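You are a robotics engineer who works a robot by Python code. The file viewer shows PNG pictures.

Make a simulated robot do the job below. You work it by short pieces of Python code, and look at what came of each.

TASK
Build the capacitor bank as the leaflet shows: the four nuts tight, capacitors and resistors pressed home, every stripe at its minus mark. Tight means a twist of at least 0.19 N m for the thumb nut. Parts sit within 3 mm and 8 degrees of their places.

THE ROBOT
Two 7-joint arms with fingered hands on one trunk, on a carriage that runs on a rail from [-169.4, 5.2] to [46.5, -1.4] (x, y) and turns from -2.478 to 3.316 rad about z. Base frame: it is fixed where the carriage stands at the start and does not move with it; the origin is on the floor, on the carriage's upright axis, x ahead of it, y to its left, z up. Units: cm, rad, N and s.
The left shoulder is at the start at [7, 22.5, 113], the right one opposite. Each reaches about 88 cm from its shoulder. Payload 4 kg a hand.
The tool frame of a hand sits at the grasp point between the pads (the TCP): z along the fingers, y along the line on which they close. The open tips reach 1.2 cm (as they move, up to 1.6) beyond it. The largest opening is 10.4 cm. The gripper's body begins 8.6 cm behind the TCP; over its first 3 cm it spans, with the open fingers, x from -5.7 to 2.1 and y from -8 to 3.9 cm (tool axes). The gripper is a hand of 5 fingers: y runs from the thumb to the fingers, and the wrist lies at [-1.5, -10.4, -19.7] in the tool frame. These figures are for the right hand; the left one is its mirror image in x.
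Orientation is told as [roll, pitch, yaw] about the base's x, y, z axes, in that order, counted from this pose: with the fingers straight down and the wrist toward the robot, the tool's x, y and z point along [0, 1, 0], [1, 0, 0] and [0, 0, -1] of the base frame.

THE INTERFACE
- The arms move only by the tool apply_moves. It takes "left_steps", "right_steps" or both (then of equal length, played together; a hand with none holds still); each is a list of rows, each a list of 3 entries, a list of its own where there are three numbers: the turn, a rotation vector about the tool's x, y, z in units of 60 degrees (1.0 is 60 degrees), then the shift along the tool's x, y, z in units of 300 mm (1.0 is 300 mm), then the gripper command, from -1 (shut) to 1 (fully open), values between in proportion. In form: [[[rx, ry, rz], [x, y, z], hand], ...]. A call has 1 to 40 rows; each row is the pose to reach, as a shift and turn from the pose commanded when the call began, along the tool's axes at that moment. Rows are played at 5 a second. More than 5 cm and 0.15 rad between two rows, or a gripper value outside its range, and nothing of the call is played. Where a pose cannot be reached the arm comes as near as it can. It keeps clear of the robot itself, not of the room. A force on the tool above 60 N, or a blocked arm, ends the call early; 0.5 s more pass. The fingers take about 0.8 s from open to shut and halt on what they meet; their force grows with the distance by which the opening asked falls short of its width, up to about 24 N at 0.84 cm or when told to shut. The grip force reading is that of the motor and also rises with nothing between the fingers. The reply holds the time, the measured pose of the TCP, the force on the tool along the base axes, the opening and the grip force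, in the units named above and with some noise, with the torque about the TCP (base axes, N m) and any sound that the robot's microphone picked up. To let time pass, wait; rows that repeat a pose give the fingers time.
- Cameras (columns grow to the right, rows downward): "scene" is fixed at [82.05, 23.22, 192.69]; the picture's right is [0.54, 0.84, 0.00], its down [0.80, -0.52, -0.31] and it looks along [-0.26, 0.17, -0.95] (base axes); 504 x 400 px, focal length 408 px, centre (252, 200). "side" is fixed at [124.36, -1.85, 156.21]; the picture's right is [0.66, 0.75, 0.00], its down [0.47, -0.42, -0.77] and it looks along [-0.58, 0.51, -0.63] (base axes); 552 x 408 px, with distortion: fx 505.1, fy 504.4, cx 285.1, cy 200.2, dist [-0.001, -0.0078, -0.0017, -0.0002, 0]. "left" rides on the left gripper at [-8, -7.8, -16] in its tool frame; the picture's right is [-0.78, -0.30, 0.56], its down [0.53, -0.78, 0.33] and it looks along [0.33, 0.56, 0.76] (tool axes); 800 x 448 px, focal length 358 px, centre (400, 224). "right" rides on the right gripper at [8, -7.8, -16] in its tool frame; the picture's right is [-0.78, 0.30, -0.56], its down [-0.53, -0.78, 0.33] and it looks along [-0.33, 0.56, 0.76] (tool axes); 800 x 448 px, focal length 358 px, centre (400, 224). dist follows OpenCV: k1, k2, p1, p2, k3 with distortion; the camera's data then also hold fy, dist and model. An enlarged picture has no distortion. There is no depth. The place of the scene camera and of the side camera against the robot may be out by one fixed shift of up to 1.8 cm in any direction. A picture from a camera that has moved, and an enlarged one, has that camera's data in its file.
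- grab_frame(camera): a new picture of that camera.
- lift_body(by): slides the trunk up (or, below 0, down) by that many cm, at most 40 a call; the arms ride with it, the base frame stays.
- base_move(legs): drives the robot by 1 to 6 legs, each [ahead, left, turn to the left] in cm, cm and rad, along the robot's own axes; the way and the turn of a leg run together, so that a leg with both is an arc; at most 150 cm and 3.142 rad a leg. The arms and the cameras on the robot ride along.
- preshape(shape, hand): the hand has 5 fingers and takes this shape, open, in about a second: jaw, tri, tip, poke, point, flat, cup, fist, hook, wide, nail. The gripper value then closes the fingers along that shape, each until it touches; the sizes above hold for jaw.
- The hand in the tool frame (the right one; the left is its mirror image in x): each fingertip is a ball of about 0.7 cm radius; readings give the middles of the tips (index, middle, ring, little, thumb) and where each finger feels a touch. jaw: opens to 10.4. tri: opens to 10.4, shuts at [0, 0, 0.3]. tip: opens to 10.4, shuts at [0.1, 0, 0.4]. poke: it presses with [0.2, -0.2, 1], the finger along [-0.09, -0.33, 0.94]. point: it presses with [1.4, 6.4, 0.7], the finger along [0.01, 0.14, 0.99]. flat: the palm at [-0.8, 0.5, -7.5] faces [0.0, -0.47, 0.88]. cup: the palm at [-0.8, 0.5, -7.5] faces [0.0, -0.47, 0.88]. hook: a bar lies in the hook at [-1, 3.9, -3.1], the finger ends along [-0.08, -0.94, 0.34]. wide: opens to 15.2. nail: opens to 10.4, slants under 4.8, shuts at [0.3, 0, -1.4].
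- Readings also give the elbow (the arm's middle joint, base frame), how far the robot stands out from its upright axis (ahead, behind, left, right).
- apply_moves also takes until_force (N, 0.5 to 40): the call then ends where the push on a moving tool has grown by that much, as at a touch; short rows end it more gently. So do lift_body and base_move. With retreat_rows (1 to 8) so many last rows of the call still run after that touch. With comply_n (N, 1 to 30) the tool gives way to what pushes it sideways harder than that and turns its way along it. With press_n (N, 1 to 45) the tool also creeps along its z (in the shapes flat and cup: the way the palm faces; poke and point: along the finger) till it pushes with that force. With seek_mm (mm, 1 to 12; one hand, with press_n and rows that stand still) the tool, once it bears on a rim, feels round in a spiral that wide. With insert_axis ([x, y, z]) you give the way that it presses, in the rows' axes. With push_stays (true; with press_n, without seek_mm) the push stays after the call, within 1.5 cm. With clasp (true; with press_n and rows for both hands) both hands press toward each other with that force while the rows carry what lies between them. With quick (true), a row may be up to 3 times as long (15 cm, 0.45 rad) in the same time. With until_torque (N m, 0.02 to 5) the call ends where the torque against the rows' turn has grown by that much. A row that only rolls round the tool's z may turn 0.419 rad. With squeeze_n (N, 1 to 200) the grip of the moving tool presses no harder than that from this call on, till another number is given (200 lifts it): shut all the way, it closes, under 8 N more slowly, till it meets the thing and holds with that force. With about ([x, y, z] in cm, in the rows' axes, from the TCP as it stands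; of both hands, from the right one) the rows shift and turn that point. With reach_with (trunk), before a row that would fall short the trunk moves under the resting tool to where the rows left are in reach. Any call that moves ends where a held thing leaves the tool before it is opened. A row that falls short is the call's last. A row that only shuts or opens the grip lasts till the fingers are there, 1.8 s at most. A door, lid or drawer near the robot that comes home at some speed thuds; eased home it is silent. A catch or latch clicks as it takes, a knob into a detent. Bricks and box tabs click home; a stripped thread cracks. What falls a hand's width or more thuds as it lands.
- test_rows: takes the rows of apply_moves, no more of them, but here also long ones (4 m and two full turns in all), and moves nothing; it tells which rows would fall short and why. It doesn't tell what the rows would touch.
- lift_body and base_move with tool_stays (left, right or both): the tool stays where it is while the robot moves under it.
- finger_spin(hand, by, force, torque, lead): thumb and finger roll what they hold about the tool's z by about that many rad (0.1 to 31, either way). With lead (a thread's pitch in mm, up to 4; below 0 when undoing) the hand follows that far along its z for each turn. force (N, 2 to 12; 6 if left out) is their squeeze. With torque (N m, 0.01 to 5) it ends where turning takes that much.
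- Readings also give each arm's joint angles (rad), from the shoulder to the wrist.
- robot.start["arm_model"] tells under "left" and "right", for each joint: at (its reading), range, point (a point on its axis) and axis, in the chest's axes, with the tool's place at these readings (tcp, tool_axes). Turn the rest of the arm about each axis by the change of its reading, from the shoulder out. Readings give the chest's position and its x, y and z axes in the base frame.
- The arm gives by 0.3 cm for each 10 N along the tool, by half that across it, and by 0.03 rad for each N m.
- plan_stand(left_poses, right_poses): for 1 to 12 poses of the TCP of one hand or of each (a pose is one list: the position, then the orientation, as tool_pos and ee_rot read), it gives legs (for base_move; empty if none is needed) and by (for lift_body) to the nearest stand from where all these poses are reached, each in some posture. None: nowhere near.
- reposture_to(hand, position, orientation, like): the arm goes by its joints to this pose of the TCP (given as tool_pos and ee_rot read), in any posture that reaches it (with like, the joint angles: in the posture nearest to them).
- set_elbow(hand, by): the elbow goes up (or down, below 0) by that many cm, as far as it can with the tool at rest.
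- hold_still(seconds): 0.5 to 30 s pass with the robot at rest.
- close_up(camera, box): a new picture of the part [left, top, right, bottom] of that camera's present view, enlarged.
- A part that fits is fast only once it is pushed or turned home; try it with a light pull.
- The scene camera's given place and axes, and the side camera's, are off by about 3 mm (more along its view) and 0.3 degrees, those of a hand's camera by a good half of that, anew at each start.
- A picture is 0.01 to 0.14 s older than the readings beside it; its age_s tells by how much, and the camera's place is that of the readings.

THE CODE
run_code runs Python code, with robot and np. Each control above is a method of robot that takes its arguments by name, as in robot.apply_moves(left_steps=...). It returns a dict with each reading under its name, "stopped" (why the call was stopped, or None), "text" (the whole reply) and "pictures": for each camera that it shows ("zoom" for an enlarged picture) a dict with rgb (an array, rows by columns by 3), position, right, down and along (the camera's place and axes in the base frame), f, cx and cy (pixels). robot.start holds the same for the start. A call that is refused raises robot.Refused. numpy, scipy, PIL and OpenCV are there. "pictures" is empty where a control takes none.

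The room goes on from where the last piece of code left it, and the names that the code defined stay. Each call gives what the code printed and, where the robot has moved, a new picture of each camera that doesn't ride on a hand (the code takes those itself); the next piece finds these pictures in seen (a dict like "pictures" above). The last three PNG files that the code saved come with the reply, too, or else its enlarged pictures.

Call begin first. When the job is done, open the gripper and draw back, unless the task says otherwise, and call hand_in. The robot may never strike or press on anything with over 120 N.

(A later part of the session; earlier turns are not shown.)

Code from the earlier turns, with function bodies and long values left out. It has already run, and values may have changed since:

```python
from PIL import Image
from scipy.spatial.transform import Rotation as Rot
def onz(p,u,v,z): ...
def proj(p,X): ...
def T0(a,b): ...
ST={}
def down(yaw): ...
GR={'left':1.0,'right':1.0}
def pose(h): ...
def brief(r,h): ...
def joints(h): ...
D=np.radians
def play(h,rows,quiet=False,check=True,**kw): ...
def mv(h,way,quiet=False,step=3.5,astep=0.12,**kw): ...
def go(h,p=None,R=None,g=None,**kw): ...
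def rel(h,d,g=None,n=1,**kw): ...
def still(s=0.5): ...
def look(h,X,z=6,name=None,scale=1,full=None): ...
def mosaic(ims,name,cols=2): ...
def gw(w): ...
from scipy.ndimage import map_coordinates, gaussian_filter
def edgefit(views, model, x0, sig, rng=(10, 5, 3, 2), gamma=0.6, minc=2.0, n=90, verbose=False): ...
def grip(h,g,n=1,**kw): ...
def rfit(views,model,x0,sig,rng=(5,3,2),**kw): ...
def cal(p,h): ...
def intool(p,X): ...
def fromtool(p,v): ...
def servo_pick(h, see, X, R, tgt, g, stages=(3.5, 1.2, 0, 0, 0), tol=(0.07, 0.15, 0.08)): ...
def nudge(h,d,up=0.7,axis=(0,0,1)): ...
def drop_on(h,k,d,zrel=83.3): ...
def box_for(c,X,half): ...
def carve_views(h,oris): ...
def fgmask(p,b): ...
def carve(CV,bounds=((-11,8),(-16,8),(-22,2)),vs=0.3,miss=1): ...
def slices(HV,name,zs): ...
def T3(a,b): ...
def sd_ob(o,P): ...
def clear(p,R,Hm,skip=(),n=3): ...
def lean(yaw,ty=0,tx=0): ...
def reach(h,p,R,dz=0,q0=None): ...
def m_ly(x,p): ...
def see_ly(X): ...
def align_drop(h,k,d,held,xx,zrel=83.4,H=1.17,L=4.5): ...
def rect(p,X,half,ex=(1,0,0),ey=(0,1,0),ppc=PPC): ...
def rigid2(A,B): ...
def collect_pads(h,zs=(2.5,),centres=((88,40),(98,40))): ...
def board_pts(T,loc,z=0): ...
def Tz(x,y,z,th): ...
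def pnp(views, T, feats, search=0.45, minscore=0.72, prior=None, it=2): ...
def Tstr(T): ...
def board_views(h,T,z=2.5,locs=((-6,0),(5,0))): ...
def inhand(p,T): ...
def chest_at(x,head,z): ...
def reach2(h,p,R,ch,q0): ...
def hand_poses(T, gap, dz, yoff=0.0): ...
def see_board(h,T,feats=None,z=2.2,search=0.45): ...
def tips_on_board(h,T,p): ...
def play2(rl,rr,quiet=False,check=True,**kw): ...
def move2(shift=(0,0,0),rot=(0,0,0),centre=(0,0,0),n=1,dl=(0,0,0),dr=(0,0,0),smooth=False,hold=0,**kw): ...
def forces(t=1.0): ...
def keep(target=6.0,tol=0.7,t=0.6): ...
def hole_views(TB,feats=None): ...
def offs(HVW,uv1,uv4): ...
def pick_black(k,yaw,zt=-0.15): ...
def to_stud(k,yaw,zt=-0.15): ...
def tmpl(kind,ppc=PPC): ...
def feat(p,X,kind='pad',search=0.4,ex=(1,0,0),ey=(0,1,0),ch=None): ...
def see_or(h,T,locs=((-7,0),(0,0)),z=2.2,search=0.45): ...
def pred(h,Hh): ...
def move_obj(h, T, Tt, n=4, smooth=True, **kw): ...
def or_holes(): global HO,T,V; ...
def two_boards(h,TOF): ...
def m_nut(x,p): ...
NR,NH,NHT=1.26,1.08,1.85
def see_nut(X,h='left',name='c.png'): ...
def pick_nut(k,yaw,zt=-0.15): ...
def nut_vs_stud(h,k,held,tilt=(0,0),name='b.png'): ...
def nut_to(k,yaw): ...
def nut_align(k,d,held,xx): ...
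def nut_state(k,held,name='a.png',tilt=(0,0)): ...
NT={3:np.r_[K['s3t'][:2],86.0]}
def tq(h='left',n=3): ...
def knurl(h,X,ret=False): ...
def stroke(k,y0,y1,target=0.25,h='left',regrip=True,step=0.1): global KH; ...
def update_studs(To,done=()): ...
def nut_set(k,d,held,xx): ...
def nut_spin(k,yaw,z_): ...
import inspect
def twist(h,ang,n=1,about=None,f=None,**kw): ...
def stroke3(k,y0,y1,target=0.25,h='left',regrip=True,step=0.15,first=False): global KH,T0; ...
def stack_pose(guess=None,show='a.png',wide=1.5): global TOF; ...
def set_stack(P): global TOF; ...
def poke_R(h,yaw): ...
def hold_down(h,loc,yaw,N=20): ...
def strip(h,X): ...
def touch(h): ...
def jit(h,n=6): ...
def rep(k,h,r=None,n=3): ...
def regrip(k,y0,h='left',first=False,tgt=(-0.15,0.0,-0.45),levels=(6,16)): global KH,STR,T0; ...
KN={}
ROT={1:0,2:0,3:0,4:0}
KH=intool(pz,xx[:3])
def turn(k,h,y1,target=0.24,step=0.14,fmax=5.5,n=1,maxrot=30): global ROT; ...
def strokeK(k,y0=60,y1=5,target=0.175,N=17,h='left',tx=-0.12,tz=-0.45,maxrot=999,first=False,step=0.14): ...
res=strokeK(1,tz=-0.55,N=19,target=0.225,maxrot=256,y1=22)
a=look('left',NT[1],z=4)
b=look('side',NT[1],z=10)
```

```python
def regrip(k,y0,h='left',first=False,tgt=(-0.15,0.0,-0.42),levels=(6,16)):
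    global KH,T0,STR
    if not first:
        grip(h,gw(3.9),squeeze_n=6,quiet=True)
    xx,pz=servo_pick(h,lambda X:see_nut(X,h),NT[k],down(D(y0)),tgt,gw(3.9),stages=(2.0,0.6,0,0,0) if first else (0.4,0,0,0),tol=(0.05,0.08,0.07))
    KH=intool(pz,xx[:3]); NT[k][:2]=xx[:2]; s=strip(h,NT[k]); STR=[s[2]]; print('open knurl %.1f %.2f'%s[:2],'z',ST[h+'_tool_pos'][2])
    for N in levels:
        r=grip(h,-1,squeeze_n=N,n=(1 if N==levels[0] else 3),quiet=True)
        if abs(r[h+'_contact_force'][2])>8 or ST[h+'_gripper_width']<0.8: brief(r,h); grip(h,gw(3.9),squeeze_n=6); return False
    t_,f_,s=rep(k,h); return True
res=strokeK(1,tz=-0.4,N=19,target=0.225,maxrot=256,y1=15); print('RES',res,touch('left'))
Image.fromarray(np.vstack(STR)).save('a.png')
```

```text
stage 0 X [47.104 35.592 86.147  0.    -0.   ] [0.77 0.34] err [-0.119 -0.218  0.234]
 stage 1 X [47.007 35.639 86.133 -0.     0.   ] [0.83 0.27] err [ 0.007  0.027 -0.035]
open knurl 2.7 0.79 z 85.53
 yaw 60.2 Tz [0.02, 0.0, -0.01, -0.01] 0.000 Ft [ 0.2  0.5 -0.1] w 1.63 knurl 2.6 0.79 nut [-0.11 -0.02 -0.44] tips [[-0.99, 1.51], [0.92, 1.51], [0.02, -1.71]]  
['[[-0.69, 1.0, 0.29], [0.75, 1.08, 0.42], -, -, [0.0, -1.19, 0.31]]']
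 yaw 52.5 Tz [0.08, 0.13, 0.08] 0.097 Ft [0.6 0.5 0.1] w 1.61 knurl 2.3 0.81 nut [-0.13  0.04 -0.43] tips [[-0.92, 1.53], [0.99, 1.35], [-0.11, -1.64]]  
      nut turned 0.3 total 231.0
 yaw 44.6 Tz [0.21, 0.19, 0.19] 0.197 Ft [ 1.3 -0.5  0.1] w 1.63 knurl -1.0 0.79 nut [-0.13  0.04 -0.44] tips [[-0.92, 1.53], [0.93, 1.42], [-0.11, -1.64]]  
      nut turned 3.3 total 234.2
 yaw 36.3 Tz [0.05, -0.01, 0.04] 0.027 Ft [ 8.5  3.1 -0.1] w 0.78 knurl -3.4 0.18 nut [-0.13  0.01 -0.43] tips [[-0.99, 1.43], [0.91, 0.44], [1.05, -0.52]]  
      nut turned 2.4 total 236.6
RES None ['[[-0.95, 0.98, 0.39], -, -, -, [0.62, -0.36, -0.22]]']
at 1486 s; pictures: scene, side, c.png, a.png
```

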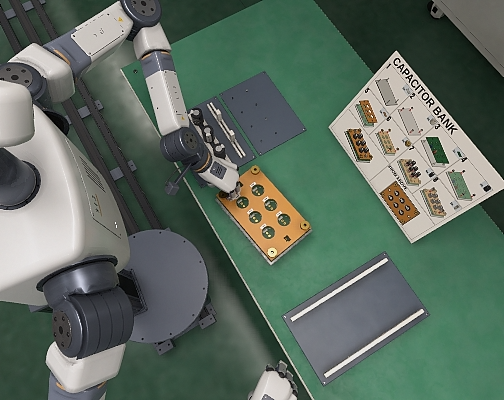

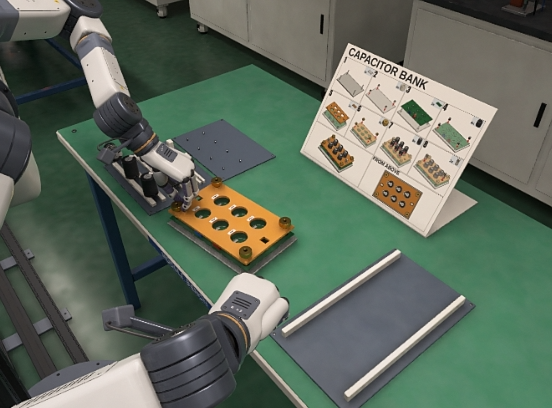

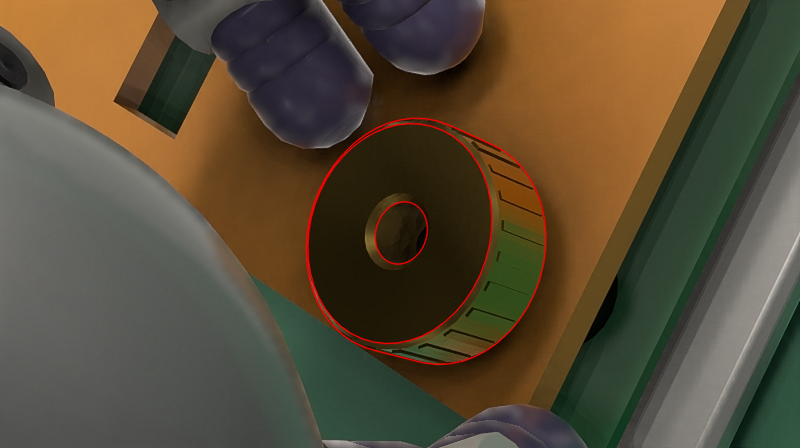

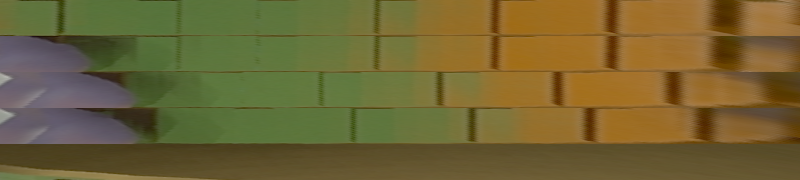

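```python
grip('left',gw(4.5),squeeze_n=6); rel('left',[0,0,1.5],n=2,quiet=True); still()
xx,q,pz=see_nut(NT[1]+[-0.2,-0.2,0]); print(xx[:3],q); KH=intool(pz,xx[:3]); NT[1][:2]=xx[:2]; print(strip('left',xx[:3])[:2])
def fine(k,h='left',target=0.235,maxrot=999,pre=0.2,step=0.05,nmax=12,fmax=5.5):
    f_=np.array(ST[h+'_mean force']); tprev=0
    for i in range(nmax):
        k0=KN[k]; a=pre if i==0 else step
        r=twist(h,a,n=2 if i==0 else 1,f=f_*0.6,quiet=True); t_,f_,s=rep(k,h,r,n=2)
        dk=-((s[0]-k0+10)%15-10); 
        if s[1]>0.6: KN[k]=s[0]; ROT[k]+=dk
        print('      nut turned %.1f total %.1f'%(dk,ROT[k]))
        if ST[h+'_gripper_width']<1.0 or np.hypot(*f_[:2])>fmax or abs(f_[2])>6 or np.hypot(*(s[3]-KH)[:2])>0.25: res=None; break
        if t_>target or ROT[k]>maxrot: res=True; break
        res=False
    if res is not None: twist(h,-0.12,quiet=True)
    grip(h,gw(3.9),squeeze_n=6,quiet=True); return res
def strokeF(k,y0=60,h='left',tx=-0.09,first=False,**kw):
    ok=regrip(k,y0,h=h,first=first,tgt=(tx,-0.03,-0.4),levels=(6,14,200)); KN[k]=strip(h,NT[k])[0]
    if not ok: return None
    return fine(k,h,**kw)
go('left',[*NT[1][:2],88],down(D(60)),gw(3.9),quiet=True)
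res=strokeF(1,first=True,maxrot=256); print('RES',res)
Image.fromarray(np.vstack(STR)).save('a.png')
```

```text
t=1488.8 left p=[46.68, 36.47, 85.69] rpy=[0.012, -0.008, 0.632] F=[-0.3, 0.0, -0.8] T=[0.0, -0.02, 0.04] w=4.76 ff=0.0 | left joints allow a turn about the tool's z of: [0.698, -1.92]
[47.09  35.393 86.063] [0.75 0.3 ]
(np.float64(-4.056786069920687), np.float64(0.8719932911555298))
 stage 0 X [47.153 35.394 86.18   0.    -0.   ] [0.74 0.43] err [0.103 0.161 2.041]
 stage 1 X [47.105 35.407 86.023  0.    -0.   ] [0.77 0.25] err [ 0.012 -0.122  0.53 ]
 stage 2 X [47.037 35.414 86.096  0.     0.   ] [0.79 0.29] err [-0.083 -0.103  0.047]
 stage 3 X [47.16  35.333 86.042  0.    -0.   ] [0.76 0.29] err [-0.036 -0.052  0.053]
open knurl -4.1 0.84 z 85.79
 yaw 59.9 Tz [0.0, 0.06, 0.01, -0.01] 0.015 Ft [-1.1 -0.4 -0.2] w 1.82 knurl -3.9 0.81 nut [-0.07 -0.05 -0.36] tips [[-0.96, 1.4], [1.06, 1.5], [-0.07, -1.73]]  
 yaw 48.8 Tz [0.08, 0.06, 0.04] 0.060 Ft [ 0.2 -1.7 -0.2] w 1.59 knurl -4.0 0.82 nut [-0.13  0.03 -0.36] tips [[-0.97, 1.34], [0.9, 1.43], [-0.06, -1.58]]  
      nut turned 0.2 total 236.8
 yaw 46.2 Tz [0.11, 0.09, 0.09] 0.097 Ft [ 1.4 -3.6  0.3] w 1.58 knurl -4.4 0.82 nut [-0.12  0.   -0.37] tips [[-0.96, 1.38], [0.97, 1.44], [-0.06, -1.58]]  
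      nut turned 0.4 total 237.2
 yaw 43.2 Tz [0.12, 0.15, 0.15] 0.140 Ft [ 1.4 -2.7 -0.1] w 1.61 knurl -4.5 0.81 nut [-0.13  0.02 -0.37] tips [[-1.01, 1.37], [0.97, 1.44], [-0.12, -1.64]]  
      nut turned 0.2 total 237.3
 yaw 40.6 Tz [0.17, 0.17, 0.17] 0.170 Ft [ 0.6 -1.1  0. ] w 1.62 knurl -6.3 0.86 nut [-0.15  0.04 -0.37] tips [[-1.06, 1.4], [0.97, 1.44], [-0.12, -1.53]]  
      nut turned 1.8 total 239.1
 yaw 37.4 Tz [0.18, 0.13, 0.18] 0.163 Ft [ 1.5 -4.2 -0.8] w 1.53 knurl 4.9 0.88 nut [-0.11  0.01 -0.37] tips [[-0.95, 1.41], [0.97, 1.44], [-0.01, -1.58]]  
      nut turned 3.8 total 242.8
 yaw 34.9 Tz [0.2, 0.17, 0.17] 0.180 Ft [ 0.3 -1.3 -0.1] w 1.53 knurl 2.7 0.88 nut [-0.13  0.03 -0.37] tips [[-1.1, 1.35], [0.97, 1.44], [0.1, -1.64]]  
      nut turned 2.3 total 245.1
 yaw 31.6 Tz [0.21, 0.19, 0.16] 0.187 Ft [-0.3 -0.4  0.3] w 1.61 knurl 1.3 0.87 nut [-0.1   0.02 -0.37] tips [[-0.77, 1.37], [0.97, 1.44], [0.1, -1.64]]  
      nut turned 1.4 total 246.5
 yaw 29.0 Tz [0.17, 0.15, 0.16] 0.160 Ft [ 0.2 -0.1 -0.1] w 1.61 knurl -1.2 0.87 nut [-0.1   0.02 -0.37] tips [[-0.86, 1.33], [0.97, 1.44], [0.1, -1.64]]  
      nut turned 2.5 total 249.0
 yaw 26.2 Tz [0.18, 0.2, 0.19] 0.190 Ft [-0.4 -0.2 -0.2] w 1.57 knurl -4.2 0.87 nut [-0.14  0.04 -0.37] tips [[-0.88, 1.41], [0.88, 1.39], [0.1, -1.64]]  
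      nut turned 3.0 total 251.9
 yaw 23.4 Tz [0.22, 0.13, 0.11] 0.153 Ft [-1.1 -0.1 -0.2] w 1.62 knurl -6.4 0.88 nut [-0.12  0.01 -0.36] tips [[-0.69, 1.54], [0.88, 1.39], [0.1, -1.64]]  
      nut turned 2.2 total 254.2
 yaw 20.3 Tz [0.18, 0.22, 0.22] 0.207 Ft [ 2.3  0.  -0.1] w 1.54 knurl -7.0 0.88 nut [-0.15  0.04 -0.36] tips [[-0.9, 1.45], [0.88, 1.39], [0.0, -1.55]]  
      nut turned 0.7 total 254.8
 yaw 17.7 Tz [0.22, 0.24, 0.26] 0.240 Ft [ 2.4 -1.  -0.1] w 1.54 knurl 4.4 0.87 nut [-0.13  0.02 -0.37] tips [[-0.9, 1.45], [0.88, 1.39], [0.13, -1.61]]  
      nut turned 3.5 total 258.4
RES True
at 1522 s; pictures: scene, side, c.png, a.png
```

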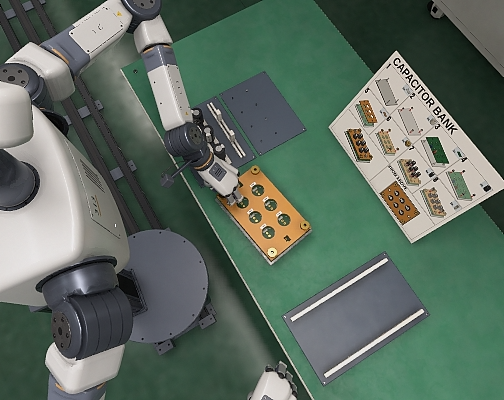

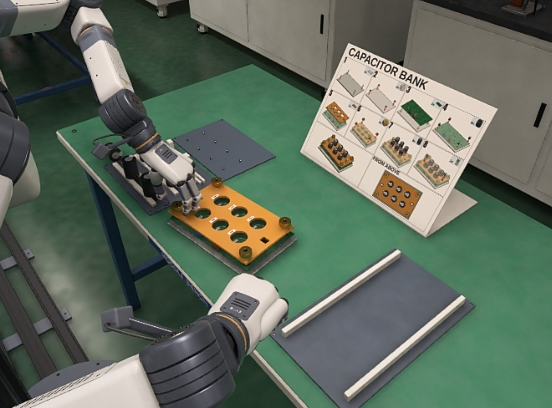

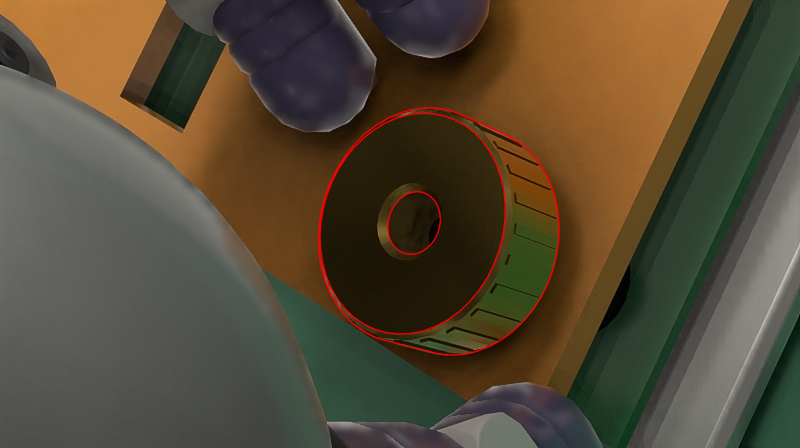

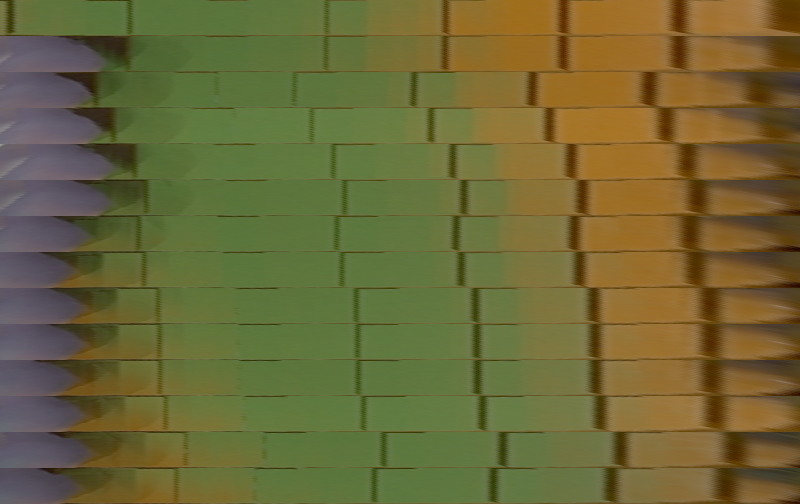

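```python
def to_nut(k,y0=60,h='left'):
    rel(h,[0,0,3],n=2,quiet=True); p0,R0=pose(h)
    mv(h,[([*p0[:2],93],R0,gw(3.9)),([*NT[k][:2],93],down(D(y0)),gw(3.9))],quiet=True); go(h,[*NT[k][:2],90],quiet=True); still()
    xx,q,pz=see_nut(NT[k],h); print('nut',k,xx[:3],q); NT[k][:2]=xx[:2]; joints(h)
to_nut(4)
res=strokeF(4,first=True,maxrot=45,pre=0.25,nmax=14); print('RES',res)
Image.fromarray(np.vstack(STR)).save('a.png')
```

```text
nut 4 [67.852 38.005 86.05 ] [0.67 0.34]
left q [ 1.196 -0.059 -1.716  1.686  0.548 -1.414  1.477] margin [1.77 0.34 0.85 0.83 2.31 0.59 1.52] elbow [30.89, 39.37, 112.84] chest z 125.34
 stage 0 X [68.088 37.956 85.989 -0.    -0.   ] [0.77 0.27] err [-0.101 -0.187  1.933]
 stage 1 X [67.946 37.845 86.125  0.    -0.   ] [0.76 0.37] err [0.086 0.07  0.632]
 stage 2 X [67.93  37.976 86.073  0.    -0.   ] [0.79 0.32] err [-0.01  -0.046  0.12 ]
 stage 3 X [67.97  37.829 86.052 -0.    -0.   ] [0.74 0.28] err [-0.032  0.042 -0.007]
open knurl -2.9 0.78 z 85.6
 yaw 60.0 Tz [0.0, 0.0, 0.0, 0.04] 0.010 Ft [-2.5 -0.5 -0.1] w 1.6 knurl -2.5 0.72 nut [-0.    0.05 -0.42] tips [[-0.96, 1.23], [0.94, 1.6], [-0.02, -1.57]]  
 yaw 46.1 Tz [0.09, 0.1, 0.13] 0.107 Ft [-0.2 -0.8 -0.2] w 1.56 knurl -5.0 0.80 nut [-0.06 -0.01 -0.42] tips [[-0.96, 1.23], [0.87, 1.56], [-0.19, -1.61]]  
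      nut turned 2.5 total 2.5
 yaw 43.1 Tz [0.13, 0.1, 0.13] 0.120 Ft [-0.3 -0.4 -0.7] w 1.6 knurl 6.5 0.77 nut [-0.05  0.01 -0.42] tips [[-0.96, 1.23], [0.75, 1.51], [0.03, -1.64]]  
      nut turned 3.5 total 6.0
 yaw 40.2 Tz [0.13, 0.12, 0.14] 0.130 Ft [-0.2 -2.6 -0.2] w 1.6 knurl 3.8 0.77 nut [-0.04 -0.01 -0.42] tips [[-0.96, 1.23], [0.75, 1.51], [0.03, -1.64]]  
      nut turned 2.7 total 8.7
 yaw 37.4 Tz [0.16, 0.09, 0.12] 0.123 Ft [-2.  -0.4 -0. ] w 1.54 knurl 1.7 0.77 nut [-0.07  0.02 -0.41] tips [[-0.92, 1.42], [0.75, 1.51], [0.03, -1.64]]  
      nut turned 2.2 total 10.8
 yaw 34.8 Tz [0.11, 0.14, 0.13] 0.127 Ft [-1.8 -2.2 -1.6] w 1.55 knurl 0.1 0.75 nut [-0.07 -0.01 -0.42] tips [[-0.91, 1.33], [0.75, 1.51], [0.03, -1.64]]  
      nut turned 1.6 total 12.4
 yaw 31.6 Tz [0.14, 0.13, 0.12] 0.130 Ft [-0.9 -0.3 -1.7] w 1.55 knurl -2.6 0.76 nut [-0.06  0.   -0.42] tips [[-0.91, 1.33], [0.75, 1.51], [0.03, -1.64]]  
      nut turned 2.7 total 15.1
 yaw 28.8 Tz [0.15, 0.18, 0.16] 0.163 Ft [-0.3  0.1 -1.1] w 1.55 knurl -5.3 0.76 nut [-0.06 -0.   -0.42] tips [[-0.91, 1.33], [0.75, 1.51], [0.03, -1.64]]  
      nut turned 2.7 total 17.8
 yaw 26.1 Tz [0.17, 0.16, 0.12] 0.150 Ft [ 0.1 -0.3 -0.5] w 1.55 knurl 7.3 0.76 nut [-0.06 -0.   -0.42] tips [[-0.91, 1.33], [0.75, 1.51], [0.03, -1.64]]  
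      nut turned 2.5 total 20.3
 yaw 23.4 Tz [0.18, 0.15, 0.16] 0.163 Ft [ 0.1 -0.2  0.2] w 1.55 knurl 4.7 0.77 nut [-0.06 -0.01 -0.41] tips [[-0.91, 1.33], [0.75, 1.51], [0.03, -1.64]]  
      nut turned 2.5 total 22.8
 yaw 20.2 Tz [0.17, 0.16, 0.17] 0.167 Ft [ 0.5 -0.7 -0.6] w 1.54 knurl 2.2 0.76 nut [-0.05 -0.01 -0.42] tips [[-0.91, 1.33], [0.75, 1.51], [0.03, -1.64]]  
      nut turned 2.5 total 25.3
 yaw 17.4 Tz [0.21, 0.14, 0.15] 0.167 Ft [-0.1 -0.5 -2.1] w 1.51 knurl -0.1 0.76 nut [-0.06 -0.01 -0.42] tips [[-0.91, 1.33], [0.75, 1.51], [0.03, -1.64]]  
      nut turned 2.3 total 27.6
 yaw 14.7 Tz [0.13, 0.18, 0.1] 0.137 Ft [ 0.5  0.1 -0.7] w 1.54 knurl -0.5 0.73 nut [-0.06 -0.03 -0.42] tips [[-0.83, 1.39], [0.75, 1.51], [-0.16, -1.64]]  
      nut turned 0.4 total 28.0
 yaw 11.6 Tz [0.18, 0.17, 0.13] 0.160 Ft [-2.6 -0.2 -0.8] w 1.48 knurl -2.1 0.81 nut [-0.06 -0.03 -0.41] tips [[-1.01, 1.36], [0.93, 1.49], [-0.16, -1.64]]  
      nut turned 1.6 total 29.6
 yaw 9.1 Tz [0.17, 0.2, 0.19] 0.187 Ft [-3.2  0.2 -0.8] w 1.49 knurl -5.8 0.83 nut [-0.05 -0.02 -0.41] tips [[-1.01, 1.36], [0.93, 1.49], [0.05, -1.59]]  
      nut turned 3.7 total 33.3
RES False
at 1562 s; pictures: scene, side, c.png, a.png
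```

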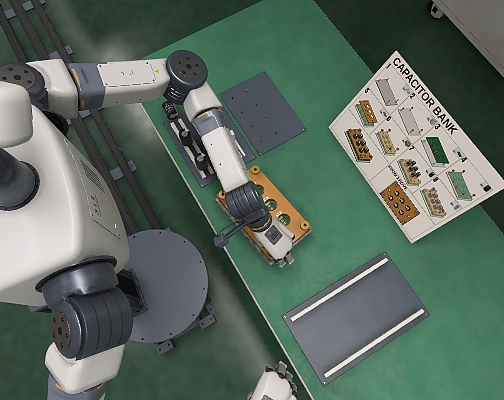

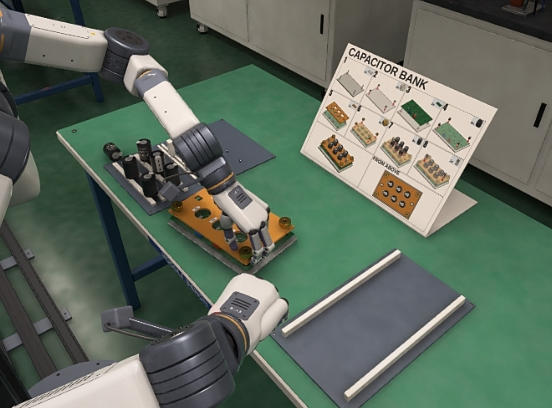

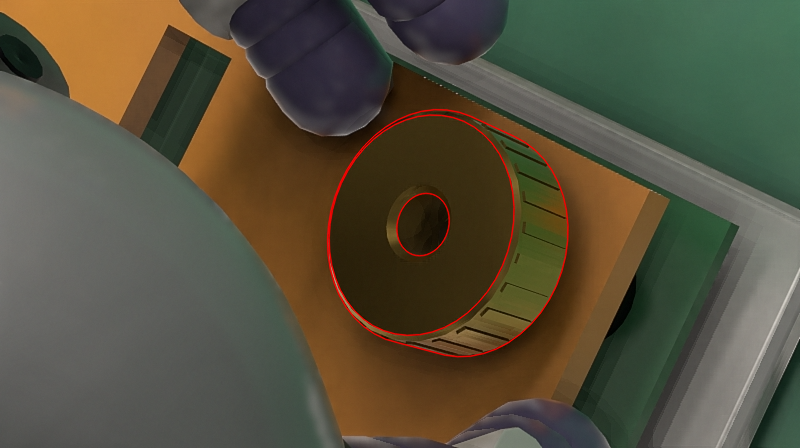

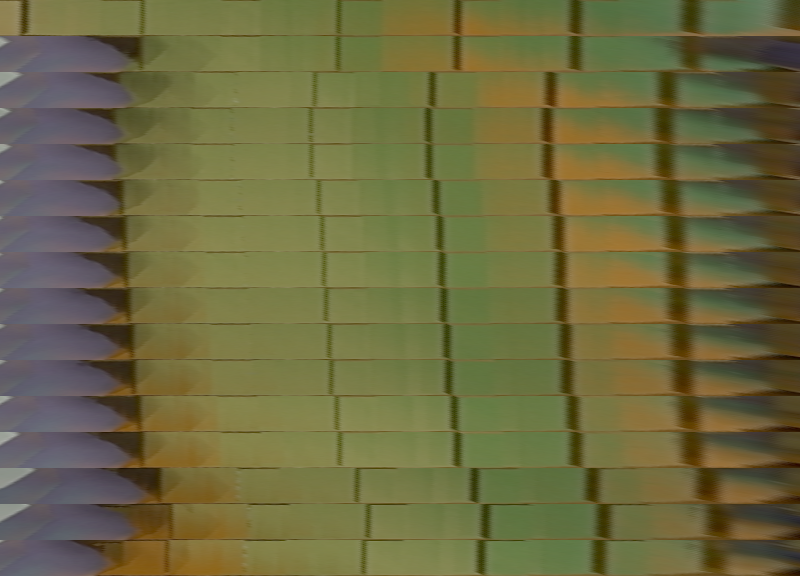

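```python
res=strokeF(4,maxrot=66,pre=0.28,nmax=14,step=0.06); print('RES',res)
Image.fromarray(np.vstack(STR)).save('a.png')
```

```text
stage 0 X [67.943 38.028 86.1   -0.    -0.   ] [0.78 0.25] err [ 0.202 -0.018  0.419]
 stage 1 X [67.86  37.991 86.109  0.     0.   ] [0.77 0.33] err [ 0.012 -0.029  0.044]
open knurl -4.8 0.81 z 85.69
 yaw 60.2 Tz [0.01, 0.06, 0.0, 0.03] 0.025 Ft [-2.1 -0.2  0. ] w 1.33 knurl -4.8 0.74 nut [-0.01 -0.05 -0.37] tips [[-1.01, 1.02], [0.89, 1.53], [-0.12, -1.64]]  
 yaw 44.7 Tz [0.13, 0.19, 0.18] 0.167 Ft [-0.8  0.7  0. ] w 1.34 knurl -5.0 0.56 nut [-0.03 -0.1  -0.37] tips [[-0.99, 1.18], [1.04, 1.28], [-0.43, -1.68]]  
      nut turned 0.2 total 33.3
 yaw 40.8 Tz [0.16, 0.13, 0.13] 0.140 Ft [-2.1 -1.6  0.1] w 1.38 knurl 5.1 0.77 nut [-0.02 -0.1  -0.38] tips [[-0.8, 1.18], [1.04, 1.28], [0.24, -1.68]]  
      nut turned 5.1 total 38.4
 yaw 37.5 Tz [0.13, 0.18, 0.17] 0.160 Ft [ 2.3 -1.2 -0.4] w 1.32 knurl 4.9 0.78 nut [-0.1  -0.1  -0.37] tips [[-0.97, 1.23], [0.93, 1.35], [0.08, -1.66]]  
      nut turned 0.2 total 38.5
 yaw 34.3 Tz [0.14, 0.17, 0.17] 0.160 Ft [ 2.4 -0.7 -0.2] w 1.31 knurl 5.0 0.82 nut [-0.13 -0.12 -0.37] tips [[-0.97, 1.23], [0.93, 1.35], [-0.02, -1.71]]  
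      nut turned -0.1 total 38.5
 yaw 30.6 Tz [0.15, 0.16, 0.14] 0.150 Ft [ 2.5 -0.2 -0.6] w 1.26 knurl 4.8 0.83 nut [-0.05 -0.08 -0.37] tips [[-1.07, 1.12], [0.98, 1.26], [-0.06, -1.68]]  
      nut turned 0.2 total 38.6
 yaw 27.2 Tz [0.18, 0.15, 0.19] 0.173 Ft [ 2.2 -1.5  0. ] w 1.22 knurl 3.8 0.83 nut [-0.08 -0.14 -0.36] tips [[-1.11, 1.1], [0.78, 1.44], [-0.06, -1.68]]  
      nut turned 0.9 total 39.6
 yaw 23.8 Tz [0.09, 0.12, 0.1] 0.103 Ft [-2.1 -0.5  0.1] w 1.21 knurl 3.2 0.80 nut [ 0.1  -0.16 -0.36] tips [[-1.06, 0.83], [0.67, 1.46], [0.06, -1.74]]  
      nut turned 0.7 total 40.3
 yaw 19.9 Tz [0.09, 0.05, 0.05] 0.063 Ft [-3.9  0.   0.2] w 1.26 knurl 1.1 0.60 nut [-0.    0.04 -0.36] tips [[-0.71, 1.02], [0.67, 1.46], [0.06, -1.74]]  
      nut turned 2.0 total 42.3
 yaw 17.2 Tz [0.08, 0.09, 0.14] 0.103 Ft [-3.9 -0.5 -0.1] w 1.34 knurl -4.9 0.74 nut [ 0.1  -0.05 -0.36] tips [[-0.9, 1.04], [0.82, 1.55], [-0.06, -1.63]]  
      nut turned 6.1 total 48.4
 yaw 13.2 Tz [0.18, 0.16, 0.13] 0.157 Ft [-3.2 -0.9 -0.1] w 1.35 knurl -1.6 0.61 nut [-0.06  0.06 -0.36] tips [[-0.86, 1.0], [0.81, 1.57], [-0.13, -1.62]]  
      nut turned -3.3 total 45.1
 yaw 10.2 Tz [0.19, 0.18, 0.17] 0.180 Ft [-3.4 -1.5 -0.7] w 1.31 knurl -1.0 0.51 nut [-0.04  0.03 -0.36] tips [[-0.91, 0.94], [0.72, 1.47], [-0.14, -1.62]]  
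      nut turned -0.7 total 45.1
 yaw 6.8 Tz [0.2, 0.23, 0.24] 0.223 Ft [-4.6 -2.9 -0.2] w 1.34 knurl 6.8 0.36 nut [-0.07  0.06 -0.36] tips [[-0.96, 0.98], [0.72, 1.47], [-0.14, -1.62]]  
      nut turned 6.5 total 45.1
 yaw 2.7 Tz [0.22, 0.08, 0.08] 0.127 Ft [-7.7 -2.4  0. ] w 0.92 knurl -7.0 0.19 nut [-0.15 -0.07 -0.35] tips [[-0.83, 0.42], [0.43, 1.45], [0.15, -1.16]]  
      nut turned 5.4 total 45.1
RES None
at 1594 s; pictures: scene, side, c.png, a.png
```

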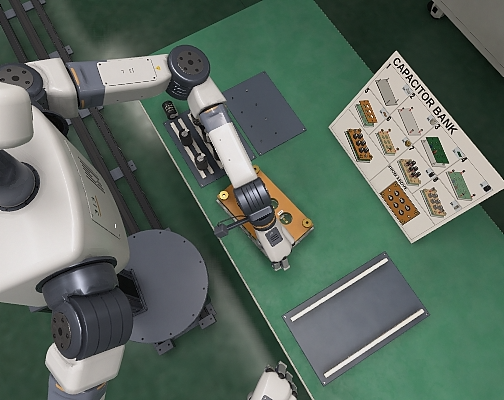

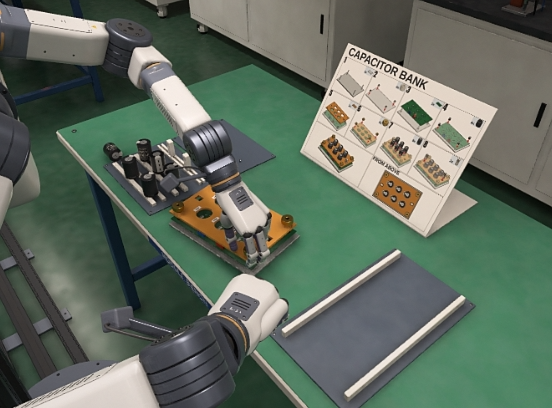

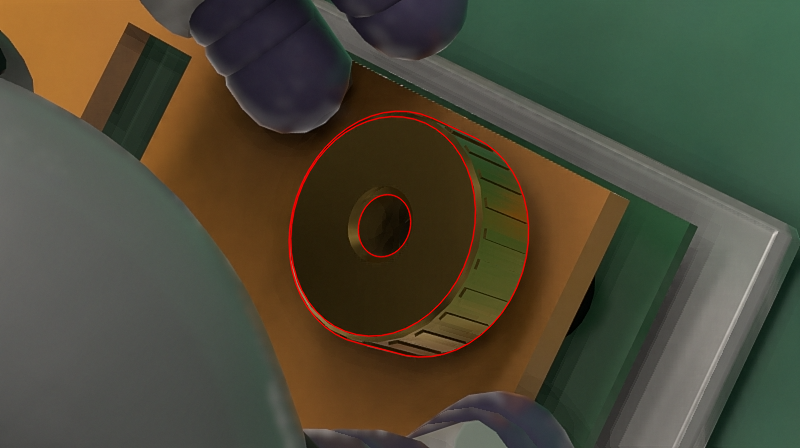

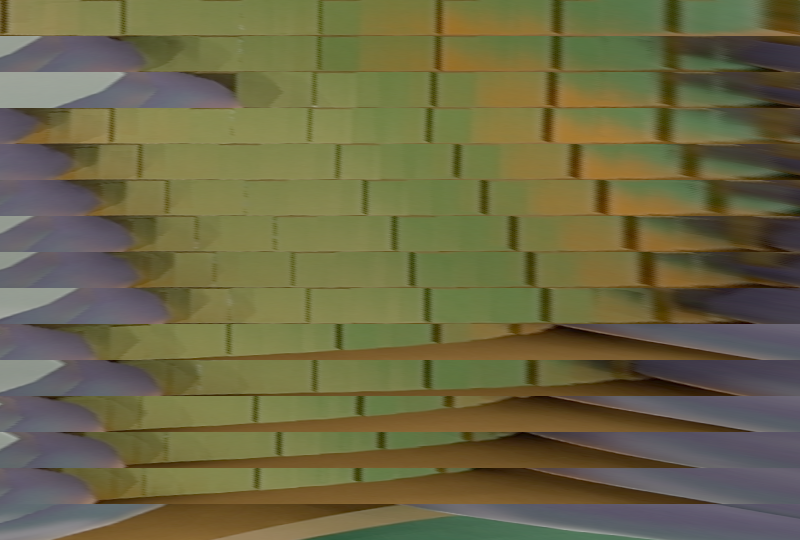

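```python
grip('left',gw(4.5),squeeze_n=6,quiet=True); rel('left',[0,0,3],n=2,quiet=True); go('left',[60,54,98],down(D(30)),quiet=True); still()
ims=[]
for c in('scene','side'):
    v=look(c,[57,43,85],z=3.2); ims.append(v)
mosaic([v['rgb'] for v in ims],'b.png')
VV=ims
print([v['rgb'].shape for v in ims])
```

```text
[(400, 504, 3), (411, 552, 3)]
at 1597 s; pictures: scene, side, b.png
```

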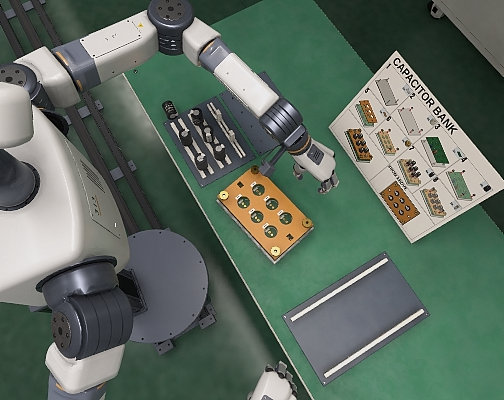

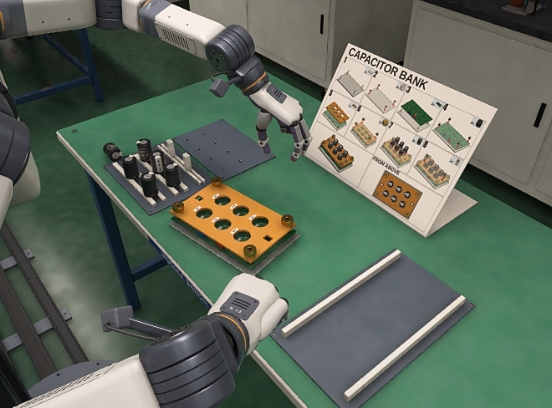

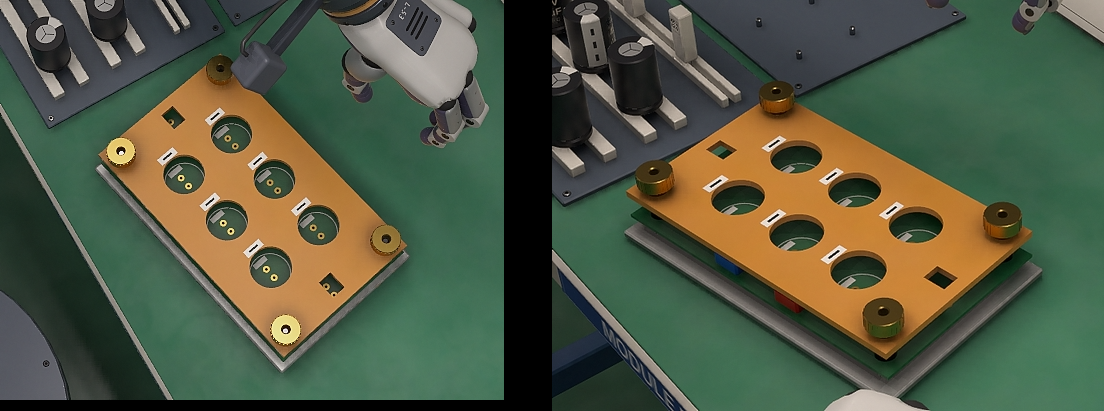

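```python
px_scene={1:(120.5,151),2:(219,68.5),3:(386,239),4:(286,328.5)}
px_side={1:(654-552,173),2:(777-552,92),3:(1003-552,214),4:(884-552,312)}
P=[]
for k in range(1,5):
    a=onz(VV[0],*px_scene[k],86.05) if len(inspect.signature(onz).parameters)>=4 else onz(VV[0],px_scene[k],86.05)
    b=onz(VV[1],*px_side[k],86.05) if len(inspect.signature(onz).parameters)>=4 else onz(VV[1],px_side[k],86.05)
    print(k,a,b); P.append((a+b)/2)
set_stack(np.array(P))
```

```text
1 [47.486 35.588 86.05 ] [47.667 35.498 86.05 ]
2 [45.604 46.887 86.05 ] [45.759 46.965 86.05 ]
3 [66.251 50.329 86.05 ] [66.292 50.365 86.05 ]
4 [68.057 39.01  86.05 ] [68.225 38.927 86.05 ]
stack [56.849 42.935 84.23 ] rot(deg) [0.    0.    9.433]
at 1597 s; pictures: none, as the robot has not moved
```

```python
def strip(h,X,robust=True):
    global KN_last
    pz=look(h,X,z=5); x0=np.r_[fromtool(pz,KC),0,0,NR,NH,0.335]
    xx,q=edgefit([pz],m_nut,x0,[0.15,0.15,0.03,1e-4,1e-4,1e-4,1e-4,1e-4],rng=(16,8,3,2))
    if q[0]<0.5:
        x2,q2=rfit([pz],m_nut,x0,[0.25,0.25,0.03,1e-4,1e-4,1e-4,1e-4,1e-4],N=60)
        if q2[0]>q[0]: xx,q=x2,q2
    c=xx[:3]; a0=np.arctan2(*(pz['position']-c)[[1,0]]); sg=1 if h=='left' else -1
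    a=a0+sg*np.radians(np.arange(-30,70,0.125)); zs=np.linspace(0.1,1.0,36)
    P=c+np.stack([np.outer(np.ones(36),NR*np.cos(a)),np.outer(np.ones(36),NR*np.sin(a)),-np.outer(zs,np.ones(len(a)))],-1); uv=proj(pz,P)-0.5
    I=np.stack([map_coordinates(pz['rgb'][...,k].astype(float),[uv[...,1],uv[...,0]],order=1) for k in range(3)],-1)
    g=np.log(I[6:24].mean((0,2))+5); g=np.maximum(gaussian_filter(g,16)-g,0); w=np.exp(-0.5*((np.degrees(sg*(a-a0))-20)/18)**2)
    z=(g*w*np.exp(1j*24*a)).sum(); KC[:2]=intool(pz,c)[:2]
    return np.degrees(np.angle(z)/24),abs(z)/(g*w).sum()*(q[0]>0.4),(np.clip(I/255,0,1)**0.6*255).astype(np.uint8),intool(pz,c)
def twist(h,ang,n=1,about=None,sh=(0,0,0),**kw):
    about=KH if about is None else about; rows=[]; sh=np.array(sh,float)
    for i in range(1,n+1):
        Q=Rot.from_rotvec([0,0,ang*i/n]).as_matrix(); s=about-Q@about+sh*i/n
        rows.append([[0,0,ang*i/n/(np.pi/3)],(s/30).tolist(),GR[h]])
    return play(h,rows,**kw)
def strokeG(k,y0=60,h='left',tx=-0.12,tz=-0.42,N=21.5,first=False,target=0.225,pre=0.2,step=0.1,maxlag=20,y1=5,maxrot=999):
    global KH,KC,STR
    for att in range(3):
        xx,pz=servo_pick(h,lambda X:see_nut(X,h),NT[k],down(D(y0)),(tx,-0.02,tz),gw(3.9),stages=(2.0,0.6,0,0,0) if first else (0.4,0,0,0),tol=(0.05,0.08,0.07)); first=False
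        KH=intool(pz,xx[:3]); KC=KH.copy(); NT[k][:2]=xx[:2]; s=strip(h,NT[k]); STR=[s[2]]; print('open knurl %.1f %.2f'%s[:2])
        good=True
        for n_ in (6,13,N):
            r=grip(h,-1,squeeze_n=n_,n=(1 if n_==6 else 2),quiet=True)
            if abs(r[h+'_contact_force'][2])>8 or ST[h+'_gripper_width']<1.2: good=False; break
        if good:
            t_,f_,s=rep(k,h,n=1); ft=pose(h)[1].T@f_
            good=ST[h+'_gripper_width']>=1.42 and abs(ft[0])<2.2
        if good: break
        print('  poor grip',ST[h+'_gripper_width']); grip(h,gw(3.9),squeeze_n=6,quiet=True)
    if not good: return None
    KN[k]=s[0]; ya=ST[h+'_ee_rot'][2]; rot0=ROT[k]; peak=0; i=0; res=False
    while ST[h+'_ee_rot'][2]>D(y1):
        sh=[np.clip(-0.02*ft[0],-0.05,0.05),np.clip(0.012*ft[1],-0.05,0.05),0]
        k0=KN[k]; r=twist(h,pre if i==0 else step,n=2 if i==0 else 1,sh=sh,quiet=True); i+=1
        if ST[h+'_gripper_width']<1.2 or np.hypot(*r[h+'_contact_force'][:2])>5: brief(r,h); res=None; break
        t_,f_,s=rep(k,h,r,n=2); ft=pose(h)[1].T@f_; peak=max(peak,t_)
        dk=-((s[0]-k0+11)%15-11)
        if s[1]>0.55: KN[k]=s[0]; ROT[k]+=dk
        lag=np.degrees(ya-ST[h+'_ee_rot'][2])-(ROT[k]-rot0)
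        print('      nut turned %.1f total %.1f lag %.1f'%(dk,ROT[k],lag))
        if t_>target or ROT[k]>maxrot: res=True; break
        if ST[h+'_gripper_width']<1.3 or np.hypot(*f_[:2])>4 or abs(f_[2])>6 or lag>maxlag or t_<peak-0.06 or s[1]<0.55: break
    if res is not None: grip(h,-1,squeeze_n=14,quiet=True)
    grip(h,gw(3.9),squeeze_n=6,quiet=True); return res
to_nut(4)
res=strokeG(4,first=True); print('RES',res)
Image.fromarray(np.vstack(STR)).save('a.png')
```

```text
nut 4 [68.187 38.804 86.112] [0.67 0.3 ]
left q [ 1.094 -0.047 -1.621  1.67   0.461 -1.447  1.372] margin [1.87 0.35 0.94 0.84 2.4  0.56 1.63] elbow [30.24, 37.83, 109.57] chest z 125.37
 stage 0 X [68.152 38.845 86.101  0.     0.   ] [0.79 0.22] err [0.123 0.03  2.095]
 stage 1 X [68.232 38.825 86.031  0.     0.   ] [0.76 0.27] err [-0.075 -0.021  0.601]
 stage 2 X [68.27  38.829 86.127  0.    -0.   ] [0.79 0.31] err [ 0.076 -0.005  0.055]
 stage 3 X [68.283 38.907 86.095  0.     0.   ] [0.78 0.25] err [ 0.026 -0.064  0.011]
open knurl -0.2 0.67
 yaw 60.0 Tz [0.03, -0.01] 0.010 Ft [-1.4 -3.  -0.2] w 1.37 knurl -0.3 0.71 nut [-0.14 -0.06 -0.42] tips [[-1.12, 1.31], [1.02, 1.38], [-0.08, -1.73]]  
  poor grip 1.37
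 stage 0 X [68.219 38.85  86.171 -0.    -0.   ] [0.76 0.33] err [ 0.117 -0.1    0.414]
 stage 1 X [68.373 38.915 86.102  0.    -0.   ] [0.75 0.28] err [0.02  0.051 0.044]
open knurl -0.3 0.67
 yaw 60.0 Tz [0.02, 0.03] 0.025 Ft [-0.2 -0.3 -0.1] w 1.51 knurl -0.2 0.70 nut [-0.09  0.03 -0.38] tips [[-0.85, 1.38], [0.95, 1.45], [-0.02, -1.64]]  
 yaw 49.0 Tz [0.14, 0.13, 0.18] 0.150 Ft [ 2.5 -0.1 -0.5] w 1.47 knurl -1.1 0.79 nut [-0.12 -0.02 -0.39] tips [[-0.93, 1.34], [0.93, 1.4], [-0.29, -1.63]]  
      nut turned 0.9 total 46.0 lag 10.1
 yaw 43.2 Tz [0.15, 0.15, 0.15] 0.150 Ft [-2.8  0.2 -0.1] w 1.43 knurl -1.4 0.78 nut [ 0.15 -0.05 -0.4 ] tips [[-0.91, 1.23], [0.84, 1.56], [-0.05, -1.6]]  
      nut turned 0.2 total 46.2 lag 15.6
 yaw 37.5 Tz [0.21, 0.2, 0.17] 0.193 Ft [-3.3 -1.1  0. ] w 1.44 knurl -1.6 0.66 nut [ 0.12 -0.07 -0.38] tips [[-0.91, 1.23], [0.78, 1.54], [-0.18, -1.59]]  
      nut turned 0.2 total 46.4 lag 21.1
RES False
at 1625 s; pictures: scene, side, c.png, a.png
```

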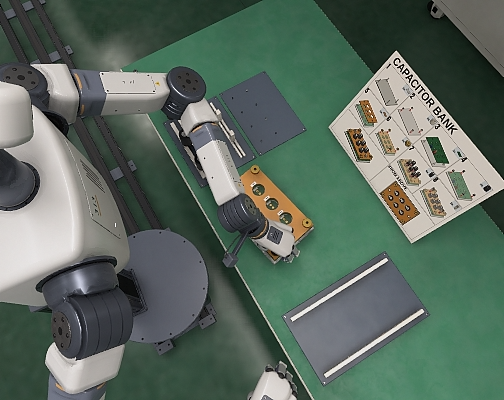

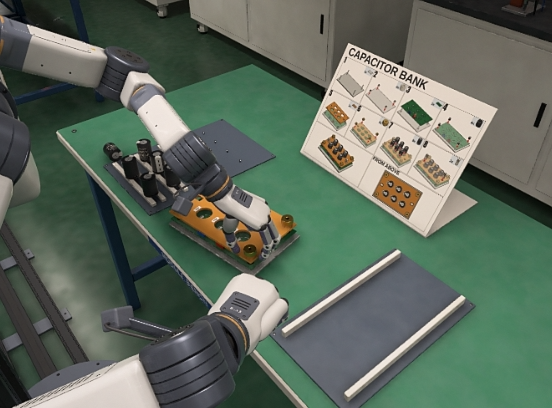

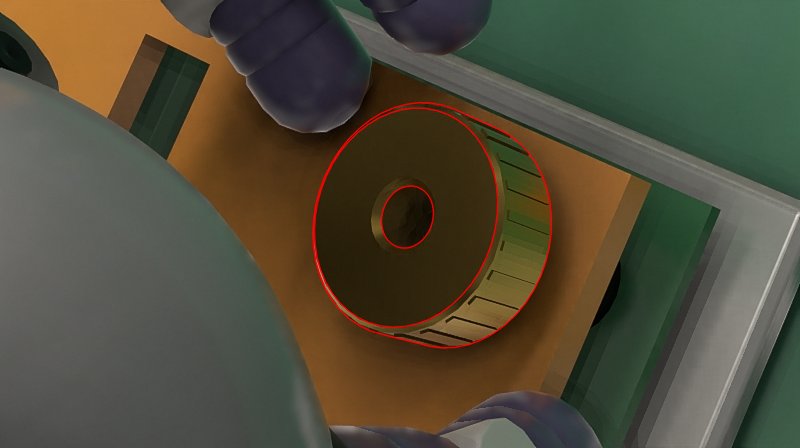

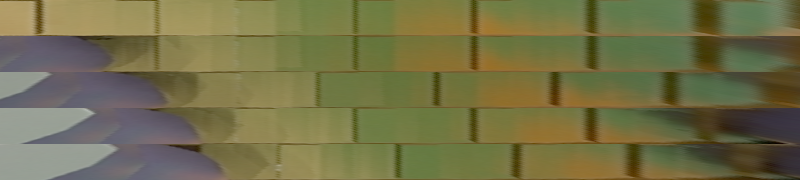

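```python
def grip_nut(k,y0=60,h='left',tx=-0.1,tz=-0.42,N=21.5,first=False,wmin=1.4):
    global KH,KC,STR
    for att in range(3):
        xx,pz=servo_pick(h,lambda X:see_nut(X,h),NT[k],down(D(y0)),(tx,-0.02,tz),gw(3.9),stages=(2.0,0.6,0,0,0) if first else (0.4,0,0,0),tol=(0.05,0.08,0.07)); first=False
        KH=intool(pz,xx[:3]); KC=KH.copy(); NT[k][:2]=xx[:2]; s=strip(h,NT[k]); STR=[s[2]]; KN[k]=s[0]
        good=True
        for n_ in (6,13,N):
            r=grip(h,-1,squeeze_n=n_,n=(1 if n_==6 else 2),quiet=True)
            if abs(r[h+'_contact_force'][2])>8 or ST[h+'_gripper_width']<1.2: good=False; break
        ft=pose(h)[1].T@np.array(r[h+'_contact_force'])
        good=good and ST[h+'_gripper_width']>=wmin and abs(ft[0])<2.8
        print('  grip w',ST[h+'_gripper_width'],'Ft',ft.round(1),'knurl %.1f'%s[0],good)
        if good: return True
        grip(h,gw(3.9),squeeze_n=6,quiet=True)
    return False
def flick(k,ang=0.36,h='left',hold=1):
    global KC
    a=ang/(np.pi/3); rows=[[[0,0,a],[0,0,0],-1]]*(1+hold)+[[[0,0,a],[0,0,0],gw(3.9)]]
    r=play(h,rows,quiet=True); snd=[l for l in r['text'].split('\n') if 'sound' in l or 'hear' in l or 'crack' in l]
    still(); KC=KH.copy(); s=strip(h,NT[k]); STR.append(s[2]); dk=-((s[0]-KN[k]+13.5)%15-13.5); ROT[k]+=dk; KN[k]=s[0]
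    print('  flick: nut turned %.1f (q %.2f) total %.1f'%(dk,s[1],ROT[k]),'nut in hand',s[3].round(2),snd); return dk
if grip_nut(4): flick(4)
Image.fromarray(np.vstack(STR)).save('a.png')
```

```text
stage 0 X [68.28  38.907 86.171  0.    -0.   ] [0.75 0.33] err [ 0.088 -0.064  0.557]
 stage 1 X [68.123 38.917 86.101  0.    -0.   ] [0.78 0.28] err [-0.038  0.026  0.055]
  grip w 1.6 Ft [-0.5 -0.8  0.6] knurl -0.6 True
  flick: nut turned 0.3 (q 0.73) total 46.8 nut in hand [-0.13 -0.01 -0.38] []
at 1634 s; pictures: scene, side, c.png, a.png
```

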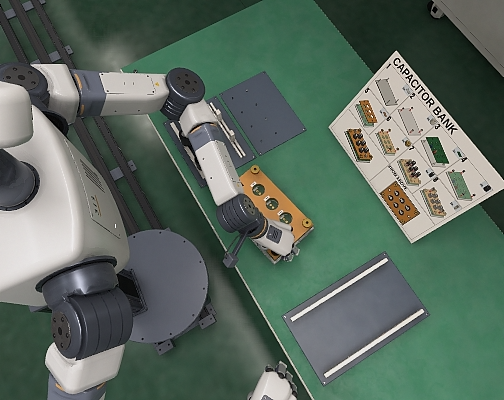

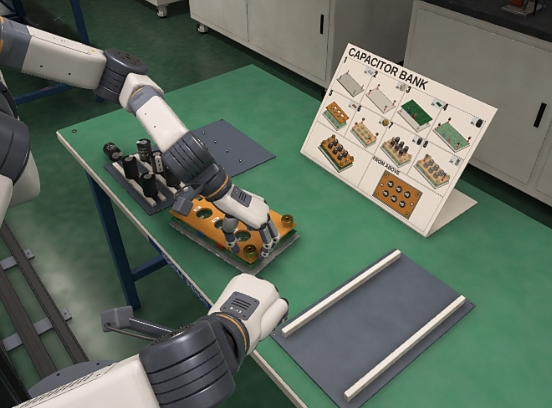

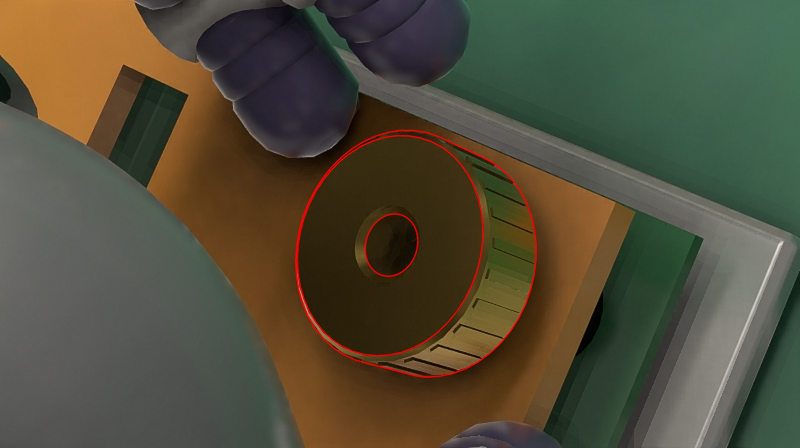

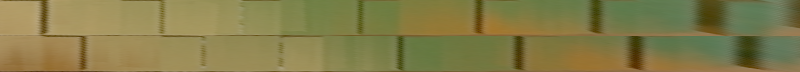

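```python
if grip_nut(4):
    r=play('left',[[[0,0,0.3/(np.pi/3)],[0,0,0],-1]]); k0=KN[4]; t_,f_,s=rep(4,'left',r,n=1); print('turned',-((s[0]-k0+13.5)%15-13.5))
    grip('left',gw(3.9),squeeze_n=6,quiet=True); KC=KH.copy(); print(strip('left',NT[4])[:2])
Image.fromarray(np.vstack(STR)).save('a.png')
```

```text
stage 0 X [68.217 38.889 86.105 -0.    -0.   ] [0.78 0.32] err [ 0.075 -0.047  0.312]
 stage 1 X [68.219 38.943 86.106  0.    -0.   ] [0.78 0.26] err [-0.048 -0.062  0.1  ]
 stage 2 X [68.183 38.838 86.049  0.    -0.   ] [0.77 0.32] err [-0.048  0.038 -0.028]
  grip w 1.21 Ft [-0.6  0.1  0.4] knurl -0.8 False
 stage 0 X [68.151 38.813 85.94   0.    -0.   ] [0.77 0.33] err [ 0.151 -0.155  0.465]
 stage 1 X [68.22  38.933 86.085 -0.     0.   ] [0.76 0.31] err [-0.03   0.076 -0.102]
 stage 2 X [68.284 38.67  86.052  0.    -0.   ] [0.76 0.31] err [ 0.    -0.008  0.034]
  grip w 1.46 Ft [-0.3  0.1  0.2] knurl -0.8 True
t=1648.5 left p=[67.84, 39.05, 85.7] rpy=[0.007, -0.001, 0.758] F=[-0.3, 3.0, -0.1] T=[0.04, -0.04, 0.14] w=1.38 ff=21.5 | left_touch: [[-0.73, 1.12, 0.48], [0.63, 1.02, 0.34], -, -, [-0.48, -1.1, 0.28]] / left joints allow a turn about the tool's z of: [2.094, -0.873]
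 yaw 43.2 Tz [0.14, 0.16] 0.150 Ft [ 1.8  2.  -0.3] w 1.39 knurl -1.8 0.75 nut [-0.24 -0.04 -0.39] tips [[-0.83, 1.46], [0.89, 1.26], [-0.58, -1.59]]  
turned 1.0761151608586133
(np.float64(-1.0267049228231704), np.float64(0.7248812521823842))
at 1650 s; pictures: scene, side, c.png, a.png
```

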